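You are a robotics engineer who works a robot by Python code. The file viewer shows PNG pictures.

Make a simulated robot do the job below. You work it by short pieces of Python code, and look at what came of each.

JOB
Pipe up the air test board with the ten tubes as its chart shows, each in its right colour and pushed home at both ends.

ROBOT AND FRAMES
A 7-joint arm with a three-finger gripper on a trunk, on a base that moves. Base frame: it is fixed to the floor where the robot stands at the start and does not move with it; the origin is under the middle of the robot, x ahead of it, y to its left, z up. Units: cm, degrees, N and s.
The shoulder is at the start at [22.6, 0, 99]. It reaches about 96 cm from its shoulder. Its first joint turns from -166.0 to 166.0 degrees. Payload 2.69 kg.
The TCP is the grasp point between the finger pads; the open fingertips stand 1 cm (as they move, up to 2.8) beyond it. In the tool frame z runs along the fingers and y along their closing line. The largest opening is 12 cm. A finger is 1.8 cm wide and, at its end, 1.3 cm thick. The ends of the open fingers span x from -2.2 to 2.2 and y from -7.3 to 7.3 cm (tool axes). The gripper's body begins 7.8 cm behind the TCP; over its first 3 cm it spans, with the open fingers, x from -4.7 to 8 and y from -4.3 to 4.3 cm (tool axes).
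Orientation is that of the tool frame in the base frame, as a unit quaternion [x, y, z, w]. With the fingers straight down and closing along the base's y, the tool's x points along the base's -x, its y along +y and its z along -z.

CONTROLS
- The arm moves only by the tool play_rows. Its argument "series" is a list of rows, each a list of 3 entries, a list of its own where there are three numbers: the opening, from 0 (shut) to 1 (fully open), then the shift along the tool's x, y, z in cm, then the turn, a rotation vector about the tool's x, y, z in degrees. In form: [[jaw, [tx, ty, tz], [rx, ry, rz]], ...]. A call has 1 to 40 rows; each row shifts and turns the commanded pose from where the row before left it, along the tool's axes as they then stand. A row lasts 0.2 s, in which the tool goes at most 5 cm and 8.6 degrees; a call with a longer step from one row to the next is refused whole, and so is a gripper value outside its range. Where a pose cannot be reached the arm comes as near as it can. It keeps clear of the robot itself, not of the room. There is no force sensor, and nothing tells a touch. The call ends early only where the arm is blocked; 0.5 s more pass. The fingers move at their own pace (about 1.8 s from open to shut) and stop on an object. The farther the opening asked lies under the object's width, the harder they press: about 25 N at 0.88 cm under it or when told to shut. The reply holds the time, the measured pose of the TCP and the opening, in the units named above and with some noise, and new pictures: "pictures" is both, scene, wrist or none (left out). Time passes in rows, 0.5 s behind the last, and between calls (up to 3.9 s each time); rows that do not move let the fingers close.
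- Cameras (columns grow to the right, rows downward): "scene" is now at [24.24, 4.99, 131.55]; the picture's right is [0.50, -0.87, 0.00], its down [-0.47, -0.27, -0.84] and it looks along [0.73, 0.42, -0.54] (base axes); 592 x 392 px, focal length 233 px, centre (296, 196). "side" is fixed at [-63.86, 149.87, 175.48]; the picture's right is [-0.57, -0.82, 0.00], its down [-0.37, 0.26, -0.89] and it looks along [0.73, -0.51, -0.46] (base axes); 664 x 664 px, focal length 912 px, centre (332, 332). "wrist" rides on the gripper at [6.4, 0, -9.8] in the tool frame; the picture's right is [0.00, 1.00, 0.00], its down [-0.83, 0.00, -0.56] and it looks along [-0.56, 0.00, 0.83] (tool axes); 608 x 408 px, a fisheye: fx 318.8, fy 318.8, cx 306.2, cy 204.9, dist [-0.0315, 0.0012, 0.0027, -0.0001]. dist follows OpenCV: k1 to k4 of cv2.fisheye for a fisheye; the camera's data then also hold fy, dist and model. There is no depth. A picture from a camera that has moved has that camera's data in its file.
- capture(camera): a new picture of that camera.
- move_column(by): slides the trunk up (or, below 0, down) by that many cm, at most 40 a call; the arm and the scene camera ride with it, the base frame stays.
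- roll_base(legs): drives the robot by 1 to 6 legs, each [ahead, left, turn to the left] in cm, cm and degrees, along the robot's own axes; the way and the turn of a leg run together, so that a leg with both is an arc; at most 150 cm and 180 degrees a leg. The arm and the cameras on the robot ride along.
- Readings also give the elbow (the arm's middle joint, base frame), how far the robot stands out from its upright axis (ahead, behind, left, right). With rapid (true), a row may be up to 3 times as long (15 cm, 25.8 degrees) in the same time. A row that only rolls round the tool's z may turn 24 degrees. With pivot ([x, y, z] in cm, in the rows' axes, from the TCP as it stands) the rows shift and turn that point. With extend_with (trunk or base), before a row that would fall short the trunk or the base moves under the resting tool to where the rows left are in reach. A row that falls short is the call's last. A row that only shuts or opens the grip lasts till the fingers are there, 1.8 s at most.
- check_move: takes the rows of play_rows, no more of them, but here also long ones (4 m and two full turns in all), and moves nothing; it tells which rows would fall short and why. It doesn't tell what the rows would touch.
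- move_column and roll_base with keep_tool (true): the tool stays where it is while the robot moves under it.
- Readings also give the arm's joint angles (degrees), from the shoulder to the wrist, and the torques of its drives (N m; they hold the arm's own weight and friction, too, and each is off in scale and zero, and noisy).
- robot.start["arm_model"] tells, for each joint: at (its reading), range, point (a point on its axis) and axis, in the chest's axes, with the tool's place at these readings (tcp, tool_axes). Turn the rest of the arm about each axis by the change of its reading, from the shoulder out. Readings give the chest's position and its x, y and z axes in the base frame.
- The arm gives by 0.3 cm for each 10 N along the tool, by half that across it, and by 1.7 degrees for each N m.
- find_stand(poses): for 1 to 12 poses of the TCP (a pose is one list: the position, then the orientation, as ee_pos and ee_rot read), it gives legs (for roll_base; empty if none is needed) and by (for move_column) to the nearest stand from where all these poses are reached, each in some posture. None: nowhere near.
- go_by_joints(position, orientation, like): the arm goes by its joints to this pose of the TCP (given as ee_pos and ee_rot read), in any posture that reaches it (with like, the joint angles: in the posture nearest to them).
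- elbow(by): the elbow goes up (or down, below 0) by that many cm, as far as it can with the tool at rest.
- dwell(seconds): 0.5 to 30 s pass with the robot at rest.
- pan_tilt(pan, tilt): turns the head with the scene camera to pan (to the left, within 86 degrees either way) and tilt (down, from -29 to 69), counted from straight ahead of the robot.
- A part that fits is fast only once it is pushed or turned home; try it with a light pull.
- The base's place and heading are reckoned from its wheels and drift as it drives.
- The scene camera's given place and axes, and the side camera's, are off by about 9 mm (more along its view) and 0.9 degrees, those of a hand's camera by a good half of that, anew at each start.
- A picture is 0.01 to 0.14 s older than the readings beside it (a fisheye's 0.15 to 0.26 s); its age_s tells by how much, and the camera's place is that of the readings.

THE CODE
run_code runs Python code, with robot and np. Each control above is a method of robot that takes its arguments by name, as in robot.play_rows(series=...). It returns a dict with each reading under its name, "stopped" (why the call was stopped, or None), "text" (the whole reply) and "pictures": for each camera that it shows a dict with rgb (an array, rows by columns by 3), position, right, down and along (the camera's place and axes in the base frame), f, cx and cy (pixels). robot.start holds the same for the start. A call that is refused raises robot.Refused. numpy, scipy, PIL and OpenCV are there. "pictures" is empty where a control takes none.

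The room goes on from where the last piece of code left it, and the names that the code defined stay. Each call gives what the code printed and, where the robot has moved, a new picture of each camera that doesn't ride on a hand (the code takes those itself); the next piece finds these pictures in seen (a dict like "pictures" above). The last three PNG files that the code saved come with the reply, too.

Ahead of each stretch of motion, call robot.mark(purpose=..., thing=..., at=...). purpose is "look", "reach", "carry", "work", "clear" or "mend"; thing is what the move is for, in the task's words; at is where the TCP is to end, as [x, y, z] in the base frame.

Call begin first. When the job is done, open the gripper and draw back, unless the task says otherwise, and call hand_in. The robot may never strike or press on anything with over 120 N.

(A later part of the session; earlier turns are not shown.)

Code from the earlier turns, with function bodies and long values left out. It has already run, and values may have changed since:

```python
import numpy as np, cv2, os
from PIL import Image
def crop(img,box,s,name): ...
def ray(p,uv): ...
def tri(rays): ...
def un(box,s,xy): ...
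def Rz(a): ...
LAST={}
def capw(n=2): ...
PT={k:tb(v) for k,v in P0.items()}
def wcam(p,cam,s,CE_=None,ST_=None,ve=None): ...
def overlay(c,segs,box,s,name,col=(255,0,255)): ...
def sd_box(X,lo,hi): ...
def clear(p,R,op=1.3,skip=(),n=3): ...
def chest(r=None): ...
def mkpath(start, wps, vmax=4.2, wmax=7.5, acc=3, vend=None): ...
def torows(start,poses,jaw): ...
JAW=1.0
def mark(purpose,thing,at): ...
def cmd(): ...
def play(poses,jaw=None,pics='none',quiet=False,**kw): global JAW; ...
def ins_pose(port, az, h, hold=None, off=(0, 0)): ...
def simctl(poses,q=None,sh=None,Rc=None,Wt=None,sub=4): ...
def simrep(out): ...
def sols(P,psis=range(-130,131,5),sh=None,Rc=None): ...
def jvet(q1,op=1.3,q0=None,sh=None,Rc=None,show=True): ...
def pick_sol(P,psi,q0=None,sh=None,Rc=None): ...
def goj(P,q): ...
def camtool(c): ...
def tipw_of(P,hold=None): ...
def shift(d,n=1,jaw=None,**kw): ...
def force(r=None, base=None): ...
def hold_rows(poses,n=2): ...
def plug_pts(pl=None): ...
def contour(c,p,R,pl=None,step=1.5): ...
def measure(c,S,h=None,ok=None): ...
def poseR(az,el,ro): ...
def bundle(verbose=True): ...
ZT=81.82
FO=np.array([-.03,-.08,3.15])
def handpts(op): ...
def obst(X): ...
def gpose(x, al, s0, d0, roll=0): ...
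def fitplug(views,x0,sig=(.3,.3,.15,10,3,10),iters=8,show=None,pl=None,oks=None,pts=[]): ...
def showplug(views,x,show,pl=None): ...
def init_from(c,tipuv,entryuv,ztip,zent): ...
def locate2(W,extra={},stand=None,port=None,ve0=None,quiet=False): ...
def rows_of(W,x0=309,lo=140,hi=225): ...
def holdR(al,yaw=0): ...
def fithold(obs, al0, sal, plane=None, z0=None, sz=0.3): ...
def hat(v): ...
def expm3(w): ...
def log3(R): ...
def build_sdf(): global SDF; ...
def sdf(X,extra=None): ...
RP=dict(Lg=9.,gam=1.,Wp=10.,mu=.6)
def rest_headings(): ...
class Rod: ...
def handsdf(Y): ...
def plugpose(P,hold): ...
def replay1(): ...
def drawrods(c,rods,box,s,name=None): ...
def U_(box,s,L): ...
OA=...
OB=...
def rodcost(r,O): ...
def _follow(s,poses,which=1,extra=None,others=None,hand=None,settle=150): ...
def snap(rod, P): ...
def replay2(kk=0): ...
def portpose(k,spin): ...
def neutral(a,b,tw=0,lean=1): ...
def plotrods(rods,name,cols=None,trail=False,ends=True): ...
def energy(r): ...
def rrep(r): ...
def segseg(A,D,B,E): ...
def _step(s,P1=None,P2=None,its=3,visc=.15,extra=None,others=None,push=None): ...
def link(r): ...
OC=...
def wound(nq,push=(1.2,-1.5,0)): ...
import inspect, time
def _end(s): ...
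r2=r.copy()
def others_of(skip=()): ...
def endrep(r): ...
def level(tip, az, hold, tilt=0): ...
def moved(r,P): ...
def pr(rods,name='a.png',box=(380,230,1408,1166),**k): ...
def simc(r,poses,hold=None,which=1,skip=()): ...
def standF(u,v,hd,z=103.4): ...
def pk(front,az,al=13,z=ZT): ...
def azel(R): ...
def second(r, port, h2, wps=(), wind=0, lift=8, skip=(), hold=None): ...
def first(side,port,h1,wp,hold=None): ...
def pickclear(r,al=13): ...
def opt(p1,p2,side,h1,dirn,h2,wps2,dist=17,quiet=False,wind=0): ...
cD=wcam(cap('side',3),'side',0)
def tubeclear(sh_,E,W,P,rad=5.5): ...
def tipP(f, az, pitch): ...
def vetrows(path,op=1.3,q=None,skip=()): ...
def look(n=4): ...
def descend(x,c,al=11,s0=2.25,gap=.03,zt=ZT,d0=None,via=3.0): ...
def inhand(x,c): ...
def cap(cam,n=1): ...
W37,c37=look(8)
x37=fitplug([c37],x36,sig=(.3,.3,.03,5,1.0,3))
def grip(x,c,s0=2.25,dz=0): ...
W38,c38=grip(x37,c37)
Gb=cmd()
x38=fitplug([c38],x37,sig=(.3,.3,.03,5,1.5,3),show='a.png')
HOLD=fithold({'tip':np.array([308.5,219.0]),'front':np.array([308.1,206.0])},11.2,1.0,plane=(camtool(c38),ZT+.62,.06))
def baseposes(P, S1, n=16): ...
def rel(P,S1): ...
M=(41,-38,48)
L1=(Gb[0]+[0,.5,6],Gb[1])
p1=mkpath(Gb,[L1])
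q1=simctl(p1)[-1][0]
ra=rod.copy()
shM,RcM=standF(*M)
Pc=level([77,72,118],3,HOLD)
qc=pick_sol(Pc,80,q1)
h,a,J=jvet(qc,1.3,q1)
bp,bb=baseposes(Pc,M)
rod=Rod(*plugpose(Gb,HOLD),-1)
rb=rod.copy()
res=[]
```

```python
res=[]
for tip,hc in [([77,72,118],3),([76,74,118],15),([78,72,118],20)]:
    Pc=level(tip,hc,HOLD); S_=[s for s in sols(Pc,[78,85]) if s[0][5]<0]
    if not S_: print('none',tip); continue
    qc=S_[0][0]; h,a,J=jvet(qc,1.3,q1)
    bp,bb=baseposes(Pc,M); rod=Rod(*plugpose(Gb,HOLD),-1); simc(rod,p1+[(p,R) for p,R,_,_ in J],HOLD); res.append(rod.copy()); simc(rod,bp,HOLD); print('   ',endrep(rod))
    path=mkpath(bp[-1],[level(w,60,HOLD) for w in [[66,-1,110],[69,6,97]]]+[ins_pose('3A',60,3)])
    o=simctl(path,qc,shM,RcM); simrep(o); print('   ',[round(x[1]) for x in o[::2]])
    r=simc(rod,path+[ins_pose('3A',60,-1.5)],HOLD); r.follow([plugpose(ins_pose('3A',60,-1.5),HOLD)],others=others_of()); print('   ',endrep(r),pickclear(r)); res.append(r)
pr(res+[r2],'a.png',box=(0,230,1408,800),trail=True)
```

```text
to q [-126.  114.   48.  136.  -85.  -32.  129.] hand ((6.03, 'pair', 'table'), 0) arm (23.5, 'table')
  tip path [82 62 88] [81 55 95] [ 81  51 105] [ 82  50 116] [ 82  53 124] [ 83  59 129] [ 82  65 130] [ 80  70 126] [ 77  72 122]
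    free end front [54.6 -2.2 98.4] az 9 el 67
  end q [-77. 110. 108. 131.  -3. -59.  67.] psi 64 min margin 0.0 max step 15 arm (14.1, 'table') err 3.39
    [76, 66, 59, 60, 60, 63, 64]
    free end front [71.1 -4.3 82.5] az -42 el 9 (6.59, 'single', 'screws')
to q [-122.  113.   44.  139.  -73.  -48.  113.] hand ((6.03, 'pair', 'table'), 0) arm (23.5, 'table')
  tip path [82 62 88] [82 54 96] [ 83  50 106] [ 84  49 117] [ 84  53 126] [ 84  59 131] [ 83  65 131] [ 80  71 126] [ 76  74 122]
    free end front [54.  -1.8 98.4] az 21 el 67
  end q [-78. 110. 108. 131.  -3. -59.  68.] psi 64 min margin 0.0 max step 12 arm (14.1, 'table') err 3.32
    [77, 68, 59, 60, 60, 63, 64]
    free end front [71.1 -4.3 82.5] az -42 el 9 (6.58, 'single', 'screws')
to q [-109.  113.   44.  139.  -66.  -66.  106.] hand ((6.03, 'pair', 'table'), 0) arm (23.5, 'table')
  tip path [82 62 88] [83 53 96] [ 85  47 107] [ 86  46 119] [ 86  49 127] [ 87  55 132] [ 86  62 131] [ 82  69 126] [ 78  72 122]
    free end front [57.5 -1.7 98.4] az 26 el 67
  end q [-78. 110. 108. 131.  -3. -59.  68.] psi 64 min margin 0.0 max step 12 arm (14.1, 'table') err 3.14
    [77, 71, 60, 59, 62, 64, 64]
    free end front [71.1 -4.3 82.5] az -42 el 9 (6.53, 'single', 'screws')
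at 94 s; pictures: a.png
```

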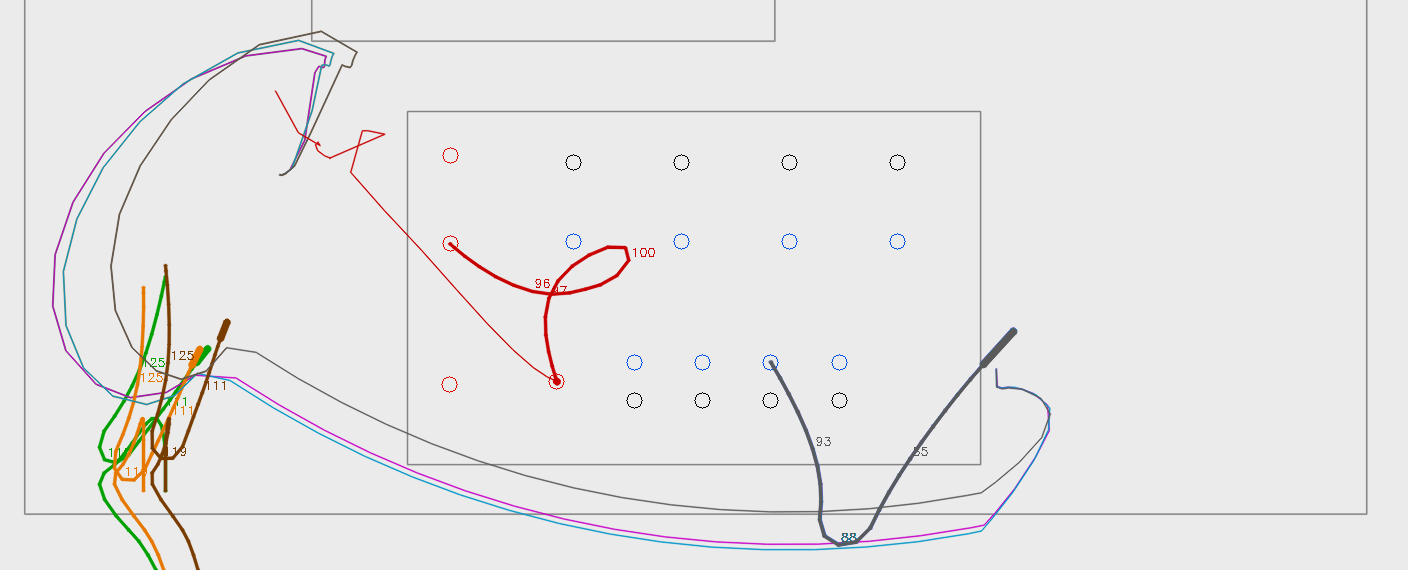

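```python
def wristd(P,sh_): return np.linalg.norm(P[0]-P[1][:,2]*23.54-sh_)
M=(39,-39,46); shM,RcM=standF(*M)
print('GB',wristd(ins_pose('GB',85,-1.5),shM),'GA',wristd(ins_pose('GA',90,-1.5),shM))
for h1 in (45,75):
  for wp in ([[69,4,108],[69,9,97]],[[69,7,108],[69,10,99]],[[70,3,106],[70,9,99]],[[66,5,108],[67,10,98]],[[72,2,108],[71,9,98]]):
    r=first(-1,'3A',h1,wp,HOLD); print(h1,wp,'d %.0f'%min(wristd(level(w,h1,HOLD),shM) for w in wp),endrep(r)[15:],pickclear(r),link(r))
```

```text
GB 67.1813461977669 GA 63.862798695900494
45 [[69, 4, 108], [69, 9, 97]] d 31 [69.5  3.7 83.5] az -134 el 8 (1.79, 'single', 'valve4') (-113, 20)
45 [[69, 7, 108], [69, 10, 99]] d 33 [69.5  5.9 83.5] az -132 el 10 (-0.31, 'single', 'valve4') (-117, 33)
45 [[70, 3, 106], [70, 9, 99]] d 29 [70.4  3.3 83.5] az -131 el 8 (2.15, 'single', 'valve4') (-110, 21)
45 [[66, 5, 108], [67, 10, 98]] d 30 [67.7  4.8 83.5] az -141 el 7 (0.74, 'single', 'valve4') (-119, 20)
45 [[72, 2, 108], [71, 9, 98]] d 30 [71.8  2.9 83.5] az -124 el 9 (2.58, 'links', 'SA') (-107, 23)
75 [[69, 4, 108], [69, 9, 97]] d 33 [71.6  5.6 83.5] az -121 el 7 (-0.1, 'single', 'valve4') (-127, 15)
75 [[69, 7, 108], [69, 10, 99]] d 34 [70.7  6.6 83.5] az -125 el 8 (-0.9, 'single', 'valve4') (-129, 17)
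75 [[70, 3, 106], [70, 9, 99]] d 32 [72.5  5.3 83.5] az -117 el 7 (0.54, 'single', 'valve4') (-124, 15)
75 [[66, 5, 108], [67, 10, 98]] d 31 [69.6  6.6 83.5] az -130 el 7 (-1.0, 'single', 'valve4') (-133, 14)
75 [[72, 2, 108], [71, 9, 98]] d 34 [73.   5.5 83.5] az -115 el 7 (0.81, 'single', 'valve4') (-122, 17)
at 94 s; pictures: none, as the robot has not moved
```

```python
M=(38.5,-39,46); shM,RcM=standF(*M)
Pc=level([77,72,118],0,HOLD); qc=[s for s in sols(Pc,[80]) if s[0][5]>0][0][0]; h,a,J=jvet(qc,1.3,q1)
mark('carry','blue tube, first end to valve 3 A',ins_pose('3A',42,-1.5)[0])
play(p1,quiet=True); goj(Pc,qc)
rod=Rod(*plugpose(Gb,HOLD),-1); simc(rod,p1+[(p,R) for p,R,_,_ in J],HOLD)
W39,c39=look(2); Image.fromarray(W39['rgb']).save('a.png')
cD=wcam(cap('side',2),'side',0); drawrods(cD,[rod],np.array([120,190,400,450]),3,'b.png')
```

```text
to q [-126.  113.   49.  135.   89.   29.  -43.] hand ((6.03, 'pair', 'table'), 0) arm (23.5, 'table')
  tip path [82 62 88] [84 65 92] [85 67 96] [ 85  69 100] [ 84  71 105] [ 83  73 110] [ 81  73 115] [ 79  73 119] [ 77  72 122]
Traceback (most recent call last):
  File "code100", line 4, in <module>
    play(p1,quiet=True); goj(Pc,qc)
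                         ~~~^^^^^^^
  File "code30", line 25, in goj
    r=upd(robot.go_by_joints(position=[round(float(x),3) for x in p],orientation=[round(float(x),5) for x in Rq],like=[round(float(x),1) for x in q]))
          ~~~~~~~~~~~~~~~~~~^^^^^^^^^^^^^^^^^^^^^^^^^^^^^^^^^^^^^^^^^^^^^^^^^^^^^^^^^^^^^^^^^^^^^^^^^^^^^^^^^^^^^^^^^^^^^^^^^^^^^^^^^^^^^^^^^^^^^^^^^
Refused: it found no way there; nothing moved
at 95 s; pictures: scene, side
```

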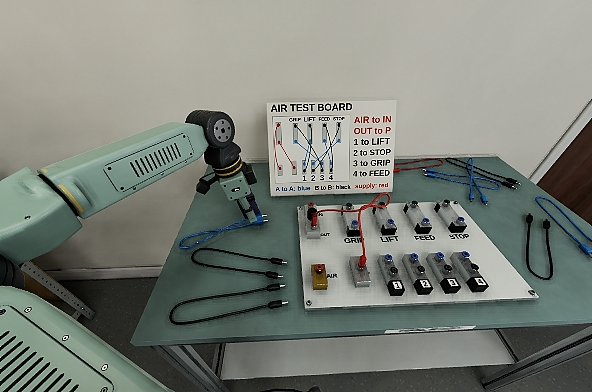

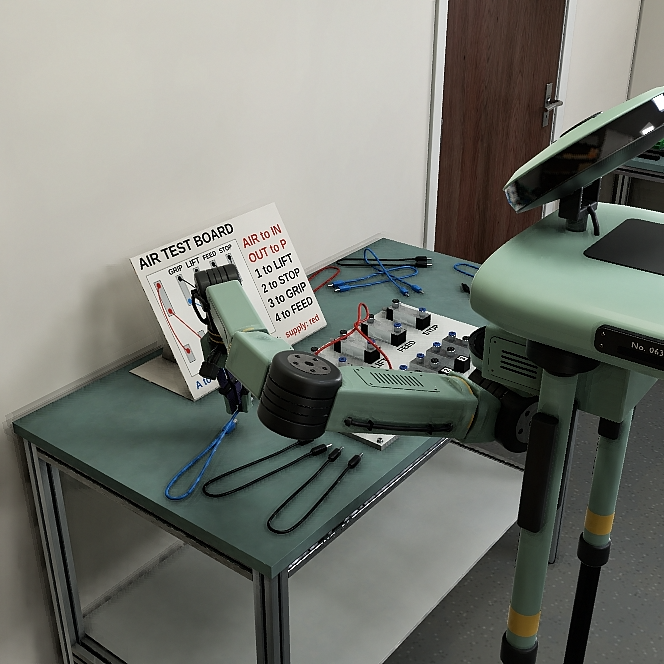

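```python
q1=np.array(LAST['joint angles']); rod0=Rod(*plugpose(Gb,HOLD),-1); simc(rod0,p1,HOLD)
for tip,hc in [([85,63,127],0),([87,62,127],0)]:
    Pc=level(tip,hc,HOLD)
    for q,psi,E,W in sols(Pc,[75,85,95]):
        if q[5]>0:
            print(psi,np.round(E),end=' '); h,a,J=jvet(q,1.3,q1)
    bp,bb=baseposes(Pc,M); print([np.round(tipw_of(P)[0]).tolist() for P in bp[::3]])
```

```text
85 [ 35.  85. 121.] to q [-93. 116.  43. 120. 101.  57. -55.] hand ((6.1, 'pair', 'table'), 0) arm (23.5, 'table')
  tip path [82 62 88] [84 63 93] [86 64 97] [ 88  65 103] [ 89  65 108] [ 89  65 114] [ 88  65 121] [ 87  64 127] [ 85  63 131]
95 [ 39.  87. 118.] to q [-86. 110.  41. 120. 105.  65. -52.] hand ((6.1, 'pair', 'table'), 0) arm (23.5, 'table')
  tip path [82 62 88] [84 63 92] [86 63 97] [ 88  63 102] [ 89  64 108] [ 89  64 114] [ 88  64 120] [ 87  63 127] [ 85  63 131]
[[83.0, 60.0, 127.0], [76.0, 50.0, 127.0], [72.0, 39.0, 127.0], [69.0, 27.0, 127.0], [67.0, 15.0, 127.0], [68.0, 3.0, 127.0]]
85 [ 38.  85. 121.] to q [-88. 116.  45. 118. 104.  58. -56.] hand ((6.1, 'pair', 'table'), 0) arm (23.5, 'table')
  tip path [82 62 88] [85 63 92] [87 64 97] [ 89  64 102] [ 90  65 108] [ 90  64 114] [ 90  64 120] [ 88  63 127] [ 87  62 131]
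95 [ 42.  86. 118.] to q [-81. 110.  43. 118. 108.  67. -53.] hand ((6.1, 'pair', 'table'), 0) arm (23.5, 'table')
  tip path [82 62 88] [85 63 92] [87 63 97] [ 89  63 102] [ 90  63 107] [ 90  63 113] [ 90  63 120] [ 89  62 126] [ 87  62 131]
[[85.0, 59.0, 127.0], [78.0, 49.0, 127.0], [74.0, 38.0, 127.0], [71.0, 27.0, 127.0], [69.0, 15.0, 127.0], [70.0, 4.0, 127.0]]
at 95 s; pictures: none, as the robot has not moved
```

```python
Pc=level([85.5,63,127],0,HOLD); qc=[s for s in sols(Pc,[90]) if s[0][5]>0][0][0]; h,a,J=jvet(qc,1.3,q1)
goj(Pc,qc)
rod=simc(rod0.copy(),[(p,R) for p,R,_,_ in J],HOLD)
W39,c39=look(2); Image.fromarray(W39['rgb']).save('a.png')
cD=wcam(cap('side',2),'side',0); drawrods(cD,[rod],np.array([120,150,400,450]),3,'b.png')
```

```text
to q [-88. 113.  43. 119. 103.  61. -53.] hand ((6.1, 'pair', 'table'), 0) arm (23.5, 'table')
  tip path [82 62 88] [84 63 92] [87 64 97] [ 88  64 102] [ 89  64 108] [ 89  64 114] [ 89  64 120] [ 87  64 127] [ 86  63 131]
Traceback (most recent call last):
  File "code102", line 2, in <module>
    goj(Pc,qc)
    ~~~^^^^^^^
  File "code30", line 25, in goj
    r=upd(robot.go_by_joints(position=[round(float(x),3) for x in p],orientation=[round(float(x),5) for x in Rq],like=[round(float(x),1) for x in q]))
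          ~~~~~~~~~~~~~~~~~~^^^^^^^^^^^^^^^^^^^^^^^^^^^^^^^^^^^^^^^^^^^^^^^^^^^^^^^^^^^^^^^^^^^^^^^^^^^^^^^^^^^^^^^^^^^^^^^^^^^^^^^^^^^^^^^^^^^^^^^^^
Refused: it found no way there; nothing moved
at 95 s; pictures: scene, side
```

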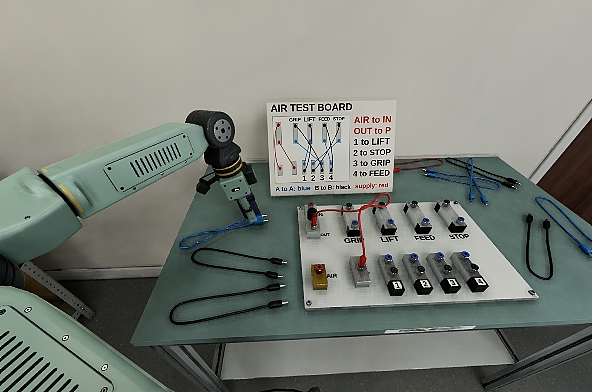

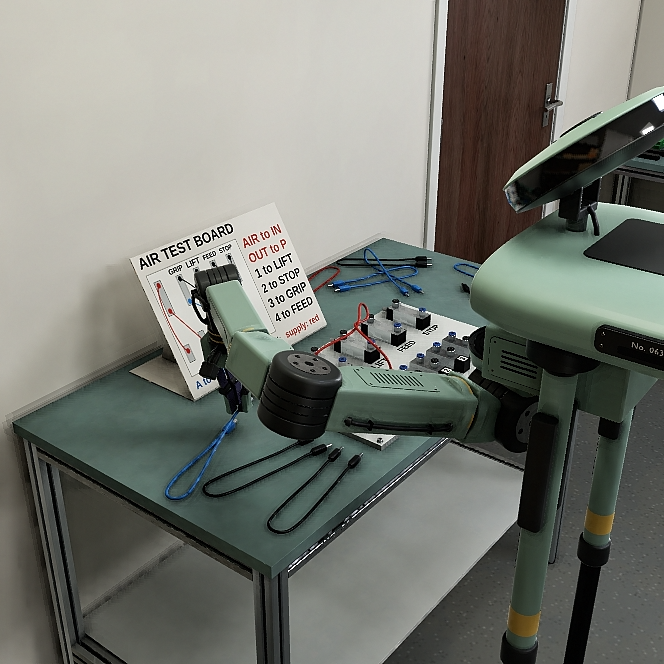

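```python
def chk(poses,jaw=None):
    return robot.check_move(series=torows(cmd(),poses,JAW if jaw is None else jaw))['text']
for tip,hc,tl in [([85.5,63,127],0,0),([77,72,118],0,0),([88,63,118],0,0),([88,63,125],20,0),([86,63,112],20,0)]:
    P=level(tip,hc,HOLD,tl); path=mkpath(cmd(),[level([86,64,(tip[2]+88)/2],(105+hc)/2,HOLD,45),P],wmax=8)
    print(tip,hc,len(path),chk(path)); simrep(simctl(path))
```

```text
[85.5, 63, 127] 0 20 every row is in reach
  end q [-80. 106.  40. 119. 108.  71. -50.] psi 102 min margin 0.1 max step 6 arm (23.5, 'table') err 0.01
[77, 72, 118] 0 20 every row is in reach
  end q [-103.   89.   40.  135.  100.   62.  -40.] psi 115 min margin 0.1 max step 8 arm (23.5, 'table') err 0.01
[88, 63, 118] 0 20 every row is in reach
  end q [-86. 105.  53. 129. 118.  60. -61.] psi 91 min margin 0.3 max step 6 arm (23.5, 'table') err 0.01
[88, 63, 125] 20 19 every row is in reach
  end q [-74. 119.  50. 119. 120.  85. -72.] psi 79 min margin 0.0 max step 5 arm (23.5, 'table') err 0.01
[86, 63, 112] 20 19 every row is in reach
  end q [-82. 120.  62. 138. 130.  80. -92.] psi 68 min margin 0.1 max step 6 arm (23.5, 'table') err 0.01
at 95 s; pictures: scene, side
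```

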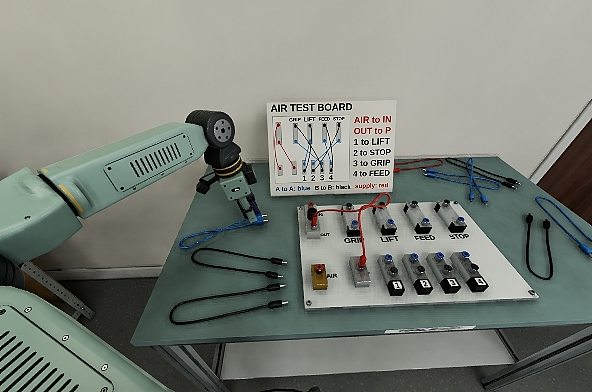

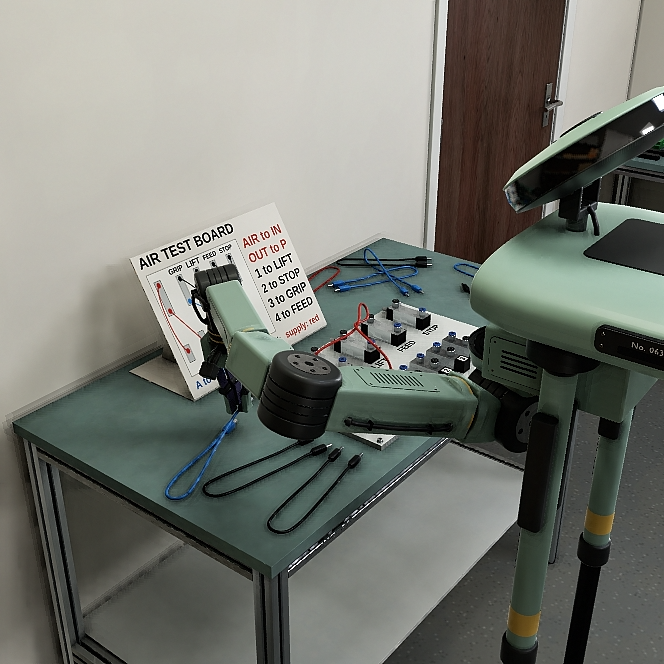

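```python
res=[]
Pc=level([82,59,125],-22,HOLD); pathc=mkpath(cmd(),[level([84,63,106],50,HOLD,50),Pc],wmax=8.2); oc=vetrows(pathc); qc=oc[-1][0]; print(chk(pathc))
bp,bb=baseposes(Pc,M); rod=simc(rod0.copy(),pathc,HOLD); ra=rod.copy(); simc(rod,bp,HOLD); rb=rod.copy(); print(endrep(ra),endrep(rb),tipw_of(bp[-1])[0])
for h1,wp in [(15,[[72,2,108],[71,9,98]]),(15,[[72,6,108],[71,11,98]]),(15,[[75,5,108],[73,10,98]]),(20,[[73,4,108],[72,10,98]]),(5,[[73,4,108],[72,10,98]])]:
    path=mkpath(bp[-1],[level(w,h1,HOLD) for w in wp]+[ins_pose('3A',h1,3)])
    o=simctl(path,qc,shM,RcM); simrep(o); print('   ',[round(x[1]) for x in o[::2]])
    r=simc(rb.copy(),path+[ins_pose('3A',h1,-1.5)],HOLD); r.follow([plugpose(ins_pose('3A',h1,-1.5),HOLD)],others=others_of()); print('   ',endrep(r),pickclear(r),end=' '); res.append(r)
    f=second(r,'GA',90,[([78,10,98],None,25),([80,26,94],90,0)]); print(sum(link(f)),rrep(f))
pr([ra]+res+[r2],'a.png',box=(0,230,1408,800),trail=True)
```

```text
end q [-78.  93.  34. 121.  91.  65. -29.] psi 122 min margin 0.1 max step 6 arm (22.9, 'table') err 0.01
  rows 22 hand ((6.54, 'pair', 'table'), 0) psi [77, 75, 72, 69, 71, 73, 76, 84, 96, 111, 121]
every row is in reach
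free end front [ 80.2  54.6 105.7] az 68 el 68 free end front [ 70.3  -6.2 105.7] az 114 el 68 [ 68.45  -1.9  125.  ]
  end q [-82.  53.  63. 105.  88.  50.  33.] psi 135 min margin 18.7 max step 8 arm (14.7, 'table') err 0.02
    [122, 123, 126, 129, 132, 134, 135]
    free end front [70.2  1.6 83.5] az -132 el 7 (3.83, 'single', 'valve4') 98 apex [ 68.  31. 105.] minz 94.9 E 318 tw 32
  end q [-82.  52.  62. 105.  89.  51.  33.] psi 136 min margin 24.1 max step 8 arm (14.6, 'table') err 0.02
    [123, 124, 127, 130, 133, 135, 136]
    free end front [69.9  3.2 83.5] az -135 el 8 (2.33, 'single', 'valve4') 98 apex [ 68.  31. 105.] minz 94.9 E 318 tw 32
  end q [-83.  53.  64. 105.  88.  49.  33.] psi 134 min margin 24.1 max step 9 arm (14.8, 'table') err 0.01
    [122, 122, 124, 126, 130, 133, 134]
    free end front [77.4  5.4 83.5] az -9 el 7 (1.15, 'pair', 'cylS') 458 apex [84. 20. 95.] minz 94.5 E 636 tw 104
  end q [-86.  55.  69. 109.  95.  43.  24.] psi 129 min margin 19.1 max step 8 arm (14.6, 'table') err 0.01
    [122, 121, 122, 124, 127, 129, 129]
    free end front [71.3  2.4 83.5] az -128 el 7 (2.97, 'links', 'SA') 94 apex [ 68.  31. 105.] minz 94.9 E 308 tw 31
  end q [-75.  51.  53.  95.  79.  62.  46.] psi 141 min margin 25.0 max step 9 arm (14.8, 'table') err 0.02
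    [123, 127, 132, 135, 138, 140, 141]
    free end front [75.3  4.2 83.5] az -18 el 7 (1.69, 'pair', 'valve4') 469 apex [84. 20. 95.] minz 94.5 E 638 tw 112
at 95 s; pictures: scene, side, a.png
```

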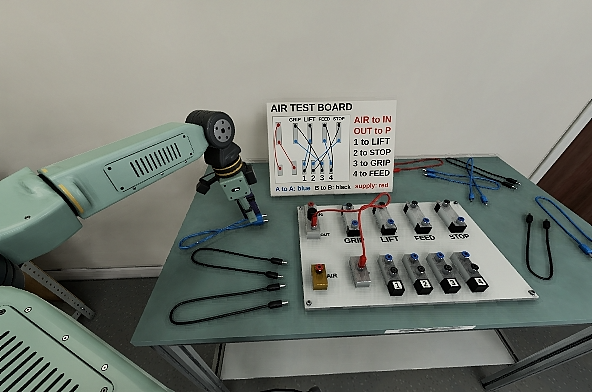

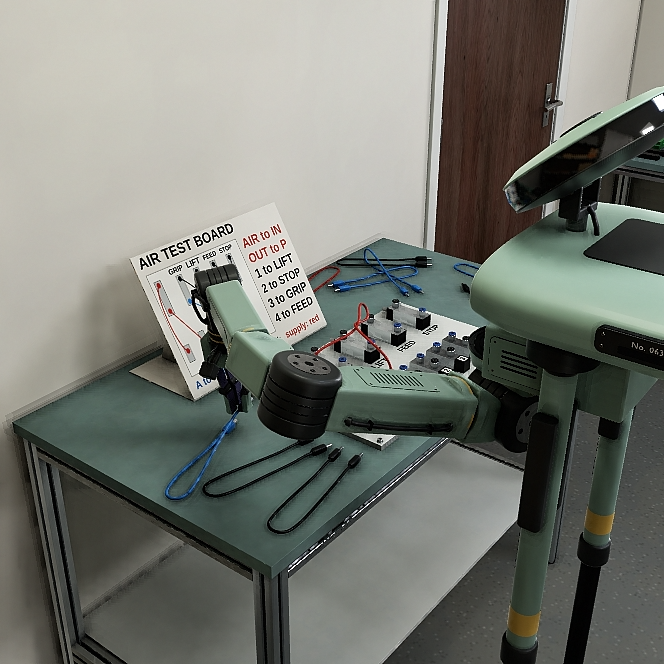

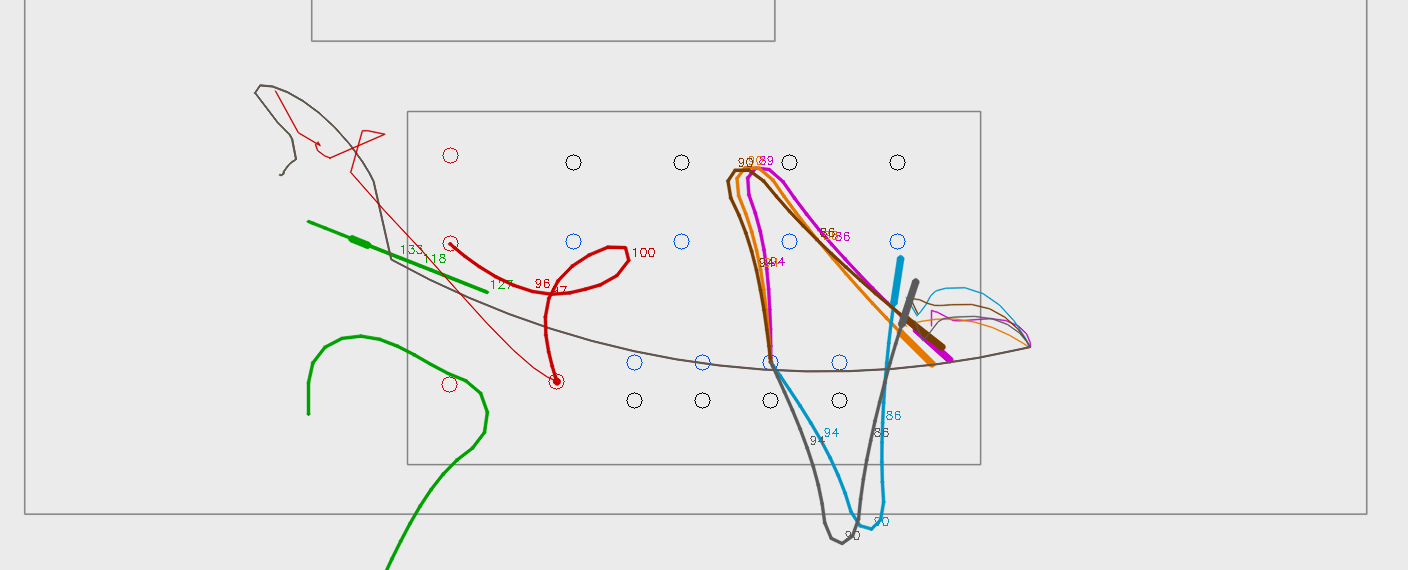

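```python
Pc=level([85,62,125],-3,HOLD); pathc=mkpath(cmd(),[level([85,64,106],55,HOLD,50),Pc],wmax=8.2); oc=vetrows(pathc)
play(pathc)
rod=simc(rod0.copy(),pathc,HOLD)
W39,c39=look(2); Image.fromarray(W39['rgb']).save('a.png')
cD=wcam(cap('side',2),'side',0); drawrods(cD,[rod],np.array([120,150,400,450]),3,'b.png')
```

```text
end q [-81. 104.  40. 123. 107.  68. -50.] psi 103 min margin 0.2 max step 6 arm (23.5, 'table') err 0.01
  rows 20 hand ((6.56, 'pair', 'table'), 0) psi [77, 75, 72, 68, 72, 74, 76, 82, 92, 101]
t 99.7 tcp [ 82.14  62.08 129.53] err [0.03 0.12 0.1 ] rot err [-0.17  0.04 -0.11] open 1.3 
   q [-75.7, 99.5, 37.3, 122.6, 110.3, 74.9, -47.4] psi 111 cz 102.85 tq [-0.61, 12.84, -8.43, -3.1, 1.48, -1.33, -0.11]
at 101 s; pictures: scene, side, a.png, b.png
```

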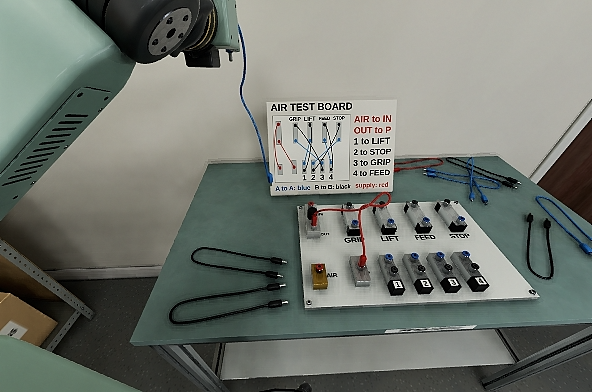

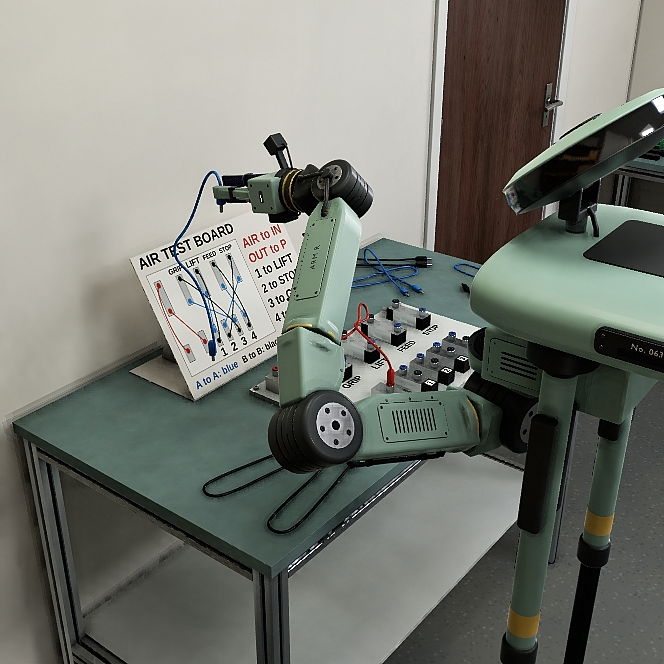

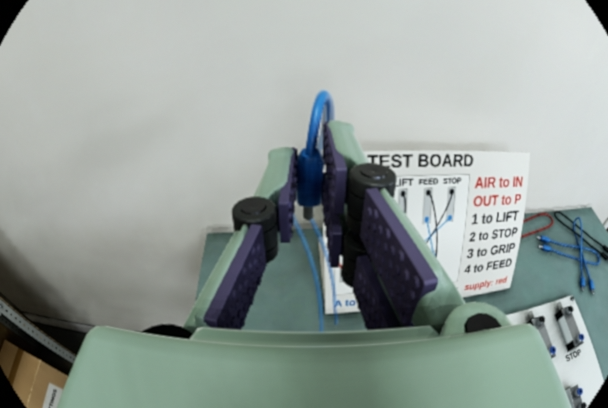

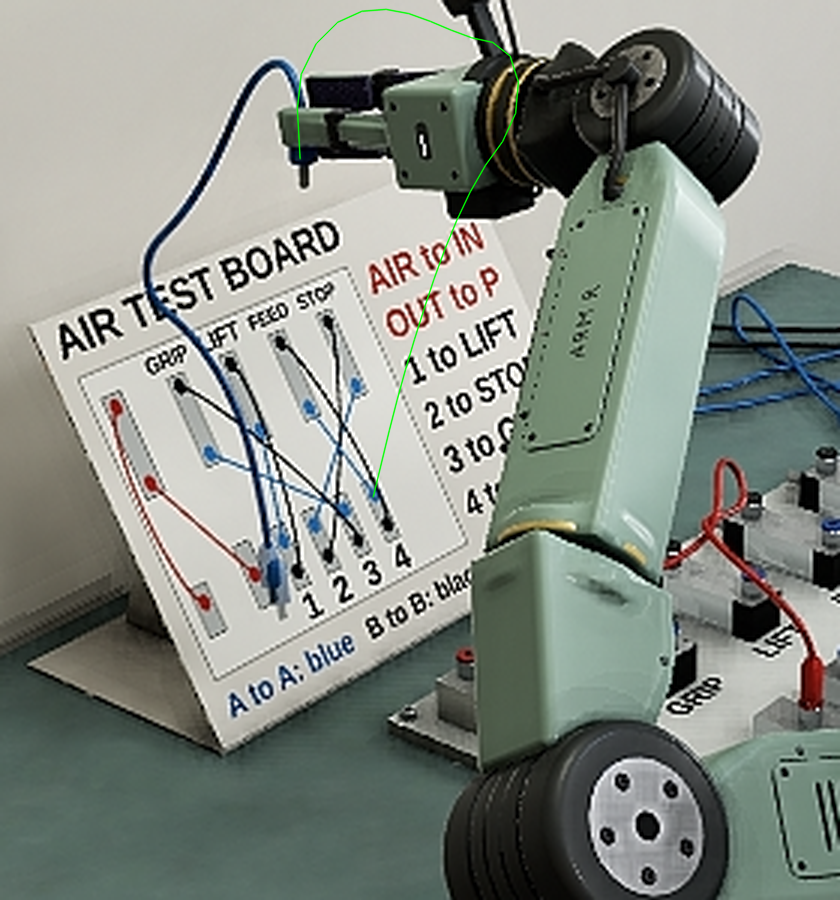

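```python
S40=cap('scene',1); D40=cap('side',1); W40=capw(1); cS40=wcam(S40,'scene',1); cD40=wcam(D40,'side',0); c40=wcam(W40,'wrist',1)
a=overlay(cD40,[],(170,160,260,380),5,None); b=overlay(cS40,[],(210,0,300,220),5,None); c=overlay(c40,[],(275,80,365,340),1100/260,None)
Image.fromarray(np.hstack([a,b,cv2.resize(c,(c.shape[1],1100))])).save('a.png'); print(a.shape,b.shape,c.shape,S40['r']['text'][:200])
```

```text
(1100, 450, 3) (1100, 450, 3) (1100, 380, 3) taken
at 106 s; pictures: a.png
```

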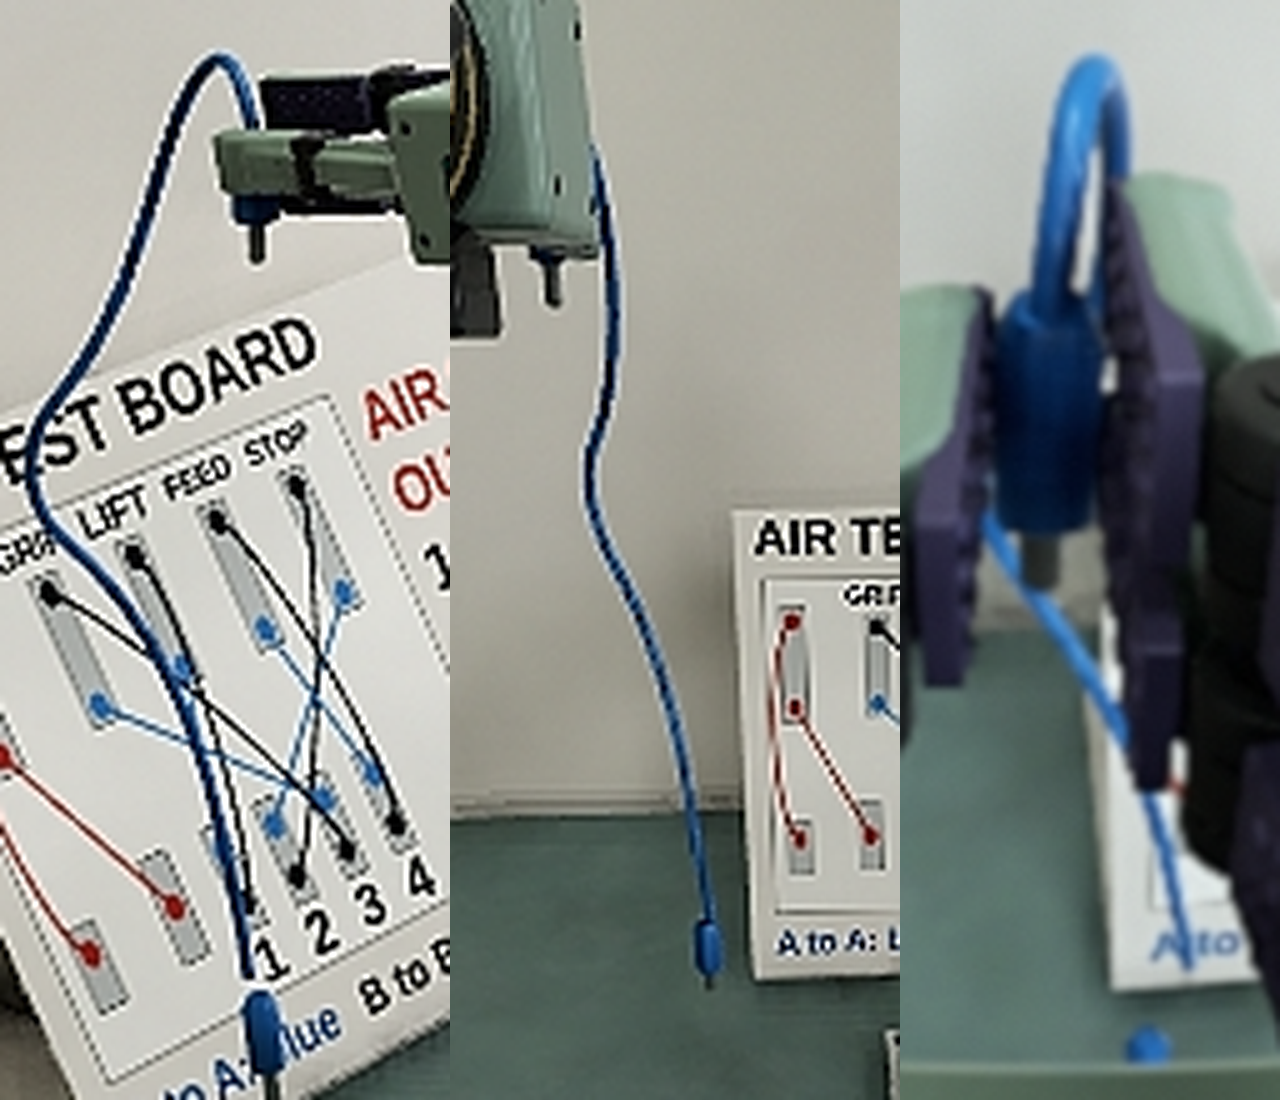

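```python
oD=[un((170,160,260,380),5,p) for p in [(258,128),(243,80),(218,58),(190,95),(160,175),(120,275),(80,360),(38,440),(35,480),(60,535),(130,615),(175,680),(215,800),(248,970),(265,1070)]]
oS=[un((210,0,300,220),5,p) for p in [(148,170),(160,250),(160,360),(141,470),(150,540),(190,620),(228,740),(257,920),(258,975)]]
OH=[(cD40,oD),(cS40,oS)]
print(tri([ray(cD40,oD[-1]),ray(cS40,oS[-1])]),tri([ray(cD40,oD[8]),ray(cS40,oS[3])]),plugpose(Pc,HOLD)[0])
HB1=HOLD; rs=[]
for Lg,Wp in [(12,20),(12,40),(12,80),(10,20),(10,40),(8,10),(8,20),(7,6)]:
    RP.update(Lg=Lg,Wp=Wp); r=Rod(*plugpose(Gb,HOLD),-1); simc(r,p1+pathc,HOLD); rs.append(r); print(Lg,Wp,'cost %.2f'%rodcost(r,OH),endrep(r),np.round(r.pts()[12]))
drawrods(cD40,rs[:6],np.array([170,150,290,380]),4.5,'a.png')
```

```text
(array([88.13, 60.2 , 91.98]), array([0.53, 0.53])) (array([ 94.48,  63.71, 115.98]), array([0.62, 0.62])) [ 85.   62.  126.5]
12 20 cost 8.08 free end front [84.7 54.5 99.7] az 88 el 82 [ 84.  46. 123.]
12 40 cost 7.77 free end front [85.8 54.1 95.6] az 117 el 87 [ 88.  48. 119.]
12 80 cost 4.20 free end front [91.5 67.  90.8] az 102 el 90 [ 87.  68. 115.]
10 20 cost 1.41 free end front [91.9 58.4 92.9] az -153 el 88 [ 96.  63. 117.]
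10 40 cost 4.44 free end front [89.1 69.  90.2] az 132 el 89 [ 85.  66. 114.]
8 10 cost 4.44 free end front [87.3 70.2 89.6] az 98 el 89 [ 85.  65. 114.]
8 20 cost 4.08 free end front [86.7 68.8 88.7] az -41 el 89 [ 85.  65. 113.]
7 6 cost 4.10 free end front [86.4 69.2 88.4] az 49 el 89 [ 85.  65. 113.]
at 106 s; pictures: a.png
```

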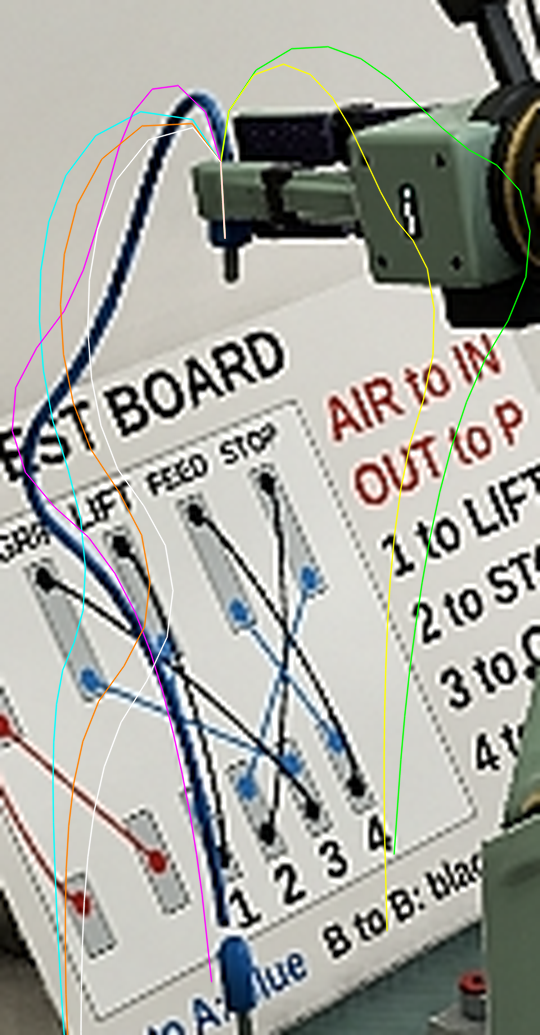

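```python
S41=cap('scene',1); D41=cap('side',1); cS41=wcam(S41,'scene',1); cD41=wcam(D41,'side',0)
a=overlay(cD41,[],(170,160,260,380),4,None); b=overlay(cS41,[],(210,0,300,220),4,None); Image.fromarray(np.hstack([a,b])).save('a.png')
t0=time.time()
for Lg,Wp,ke,gam in [(12,40,2,1),(12,50,2,1),(12,60,2,1),(12,50,1,1),(12,50,2,.7),(13,65,2,1),(11,35,2,1),(12,50,2,1.3),(14,85,2,1)]:
    RP.update(Lg=Lg,Wp=Wp,ke=ke,gam=gam); r=rs[3].copy(); r.follow([plugpose(Pc,HOLD)],hand=HOLD,settle=300)
    A,B=replay1(); print(Lg,Wp,ke,gam,'hang %.2f'%rodcost(r,OH),endrep(r)[15:],'| R1: A %.2f B %.2f'%(rodcost(A,OA),rodcost(B,OB)),endrep(B)[15:])
print(time.time()-t0,[(len(O),[len(u) for c,u in O]) for O in (OA,OB,OC)])
```

```text
12 40 2 1 hang 8.05 [84.6 54.1 95.6] az 102 el 87 | R1: A 1.46 B 4.95 [86.1 58.5 82.5] az 139 el -1
12 50 2 1 hang 7.66 [85.8 54.2 94.3] az 126 el 89 | R1: A 1.55 B 4.97 [86.3 59.  82.5] az 137 el -1
12 60 2 1 hang 4.39 [90.1 56.  93.1] az -151 el 89 | R1: A 1.28 B 4.96 [86.  58.5 82.5] az 139 el -1
12 50 1 1 hang 6.40 [88.1 54.9 92.1] az 170 el 88 | R1: A 1.11 B 5.32 [85.9 58.9 82.5] az 140 el -1
12 50 2 0.7 hang 7.81 [85.5 54.2 94.3] az 66 el 88 | R1: A 1.35 B 5.02 [86.3 59.7 82.5] az 138 el -1
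13 65 2 1 hang 8.06 [84.9 53.8 95. ] az 110 el 89 | R1: A 1.96 B 4.97 [86.5 59.3 82.5] az 136 el -1
11 35 2 1 hang 6.62 [87.6 55.  93.7] az 161 el 88 | R1: A 1.66 B 5.09 [91.  61.4 82.6] az 137 el 1
12 50 2 1.3 hang 7.45 [86.5 54.3 94.3] az 140 el 89 | R1: A 1.35 B 4.93 [86.  57.8 82.5] az 137 el -1
14 85 2 1 hang 8.18 [84.7 53.5 95.3] az 106 el 89 | R1: A 2.58 B 4.97 [86.9 59.7 82.5] az 134 el -1
10.051523447036743 [(1, [10]), (2, [10, 10]), (3, [13, 11, 13])]
at 110 s; pictures: a.png
```

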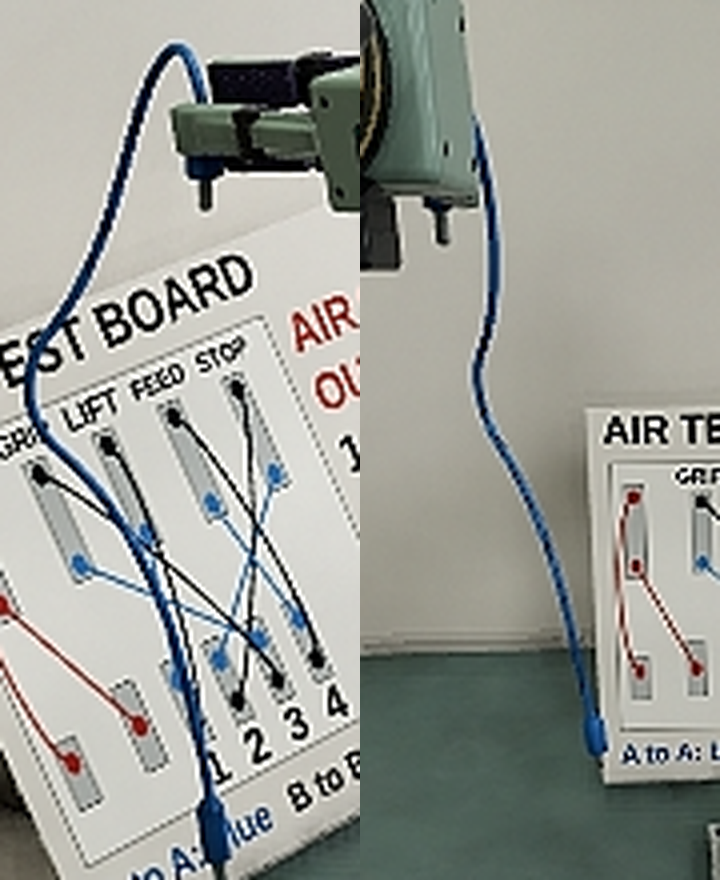

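```python
RP.update(Lg=11.,Wp=38.,ke=1.3,gam=1.0)
def hangfit(r):
    r=r.copy()
    for i in range(25): r.step(visc=.03)
    return r
RH=hangfit(rs[3]); print(rodcost(RH,OH),endrep(RH))
Pc2=(Pc[0]+[0,0,12],Pc[1]); up=mkpath(cmd(),[Pc2]); print(chk(up)); qc=vetrows(up)[-1][0]
bp,bb=baseposes(Pc2,M); print([np.round(tipw_of(P)[0]).tolist() for P in bp[::3]])
res=[]
for h1,wp in [(42,[[68,-1,119],[68.5,6,105],[69,13,95]]),(42,[[66,-3,119],[67,6,105],[69,13,95]]),(25,[[67,-2,119],[68,8,104],[69,14,95]]),(42,[[68,-1,119],[69,12,108],[69,16,97]])]:
    path=mkpath(bp[-1],[level(w,hh,HOLD) for w,hh in zip(wp,(43,(43+h1)/2,h1))]+[ins_pose('3A',h1,3)])
    o=simctl(path,qc,shM,RcM); simrep(o); print('   ',[round(x[1]) for x in o[::2]])
    r=simc(moved(RH,plugpose(bp[-1],HOLD)),path+[ins_pose('3A',h1,-1.5)],HOLD); r.follow([plugpose(ins_pose('3A',h1,-1.5),HOLD)],others=others_of()); print('   ',endrep(r),pickclear(r),end=' '); res.append(r)
    f=second(r,'GA',90,[([78,10,98],None,25),([80,26,94],90,0)]); print(sum(link(f)),rrep(f))
pr(res+[r2],'a.png',trail=True)
```

```text
1.2025675293166913 free end front [92.2 58.8 91.7] az -171 el 89
every row is in reach
  end q [-71. 113.  31. 102. 102.  78. -39.] psi 112 min margin 11.2 max step 6 arm (23.5, 'table') err 0.01
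  rows 6 hand ((34.28, 'pair', 'chart'), 0) psi [111, 111, 111, 112, 112, 112]
[[83.0, 59.0, 137.0], [77.0, 49.0, 137.0], [72.0, 38.0, 137.0], [69.0, 26.0, 137.0], [68.0, 14.0, 137.0], [68.0, 2.0, 137.0]]
  end q [-88.  63.  82. 123. 149.  41. -36.] psi 118 min margin 6.1 max step 7 arm (12.5, 'table') err 0.01
    [111, 109, 107, 108, 112, 115, 117, 118]
    free end front [75.3  3.  83.5] az -115 el 8 (-0.46, 'pair', 'cylS') 70 apex [ 67.  33. 103.] minz 94.7 E 241 tw 14
  end q [-88.  61.  80. 123. 148.  42. -33.] psi 120 min margin 3.5 max step 8 arm (12.3, 'table') err 0.01
    [112, 110, 109, 110, 114, 117, 120, 120]
    free end front [74.   1.3 83.5] az -117 el 5 (0.76, 'pair', 'cylS') 70 apex [ 67.  33. 103.] minz 94.7 E 241 tw 14
  end q [-90.  63.  77. 113. 103.  33.   9.] psi 120 min margin 6.1 max step 12 arm (14.8, 'table') err 0.01
    [111, 109, 108, 110, 117, 120, 119, 119]
    free end front [74.7  2.2 83.5] az -117 el 7 (0.1, 'pair', 'cylS') 156 apex [68. 36. 87.] minz 87.1 E 606 tw 34
  end q [-88.  60.  80. 123. 148.  43. -32.] psi 121 min margin 10.0 max step 7 arm (12.3, 'table') err 0.02
    [112, 109, 107, 109, 113, 116, 119, 121]
    free end front [75.5  3.5 83.5] az -114 el 11 (-0.51, 'pair', 'cylS') 140 apex [68. 36. 87.] minz 87.1 E 615 tw 27
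at 114 s; pictures: scene, side, a.png
```

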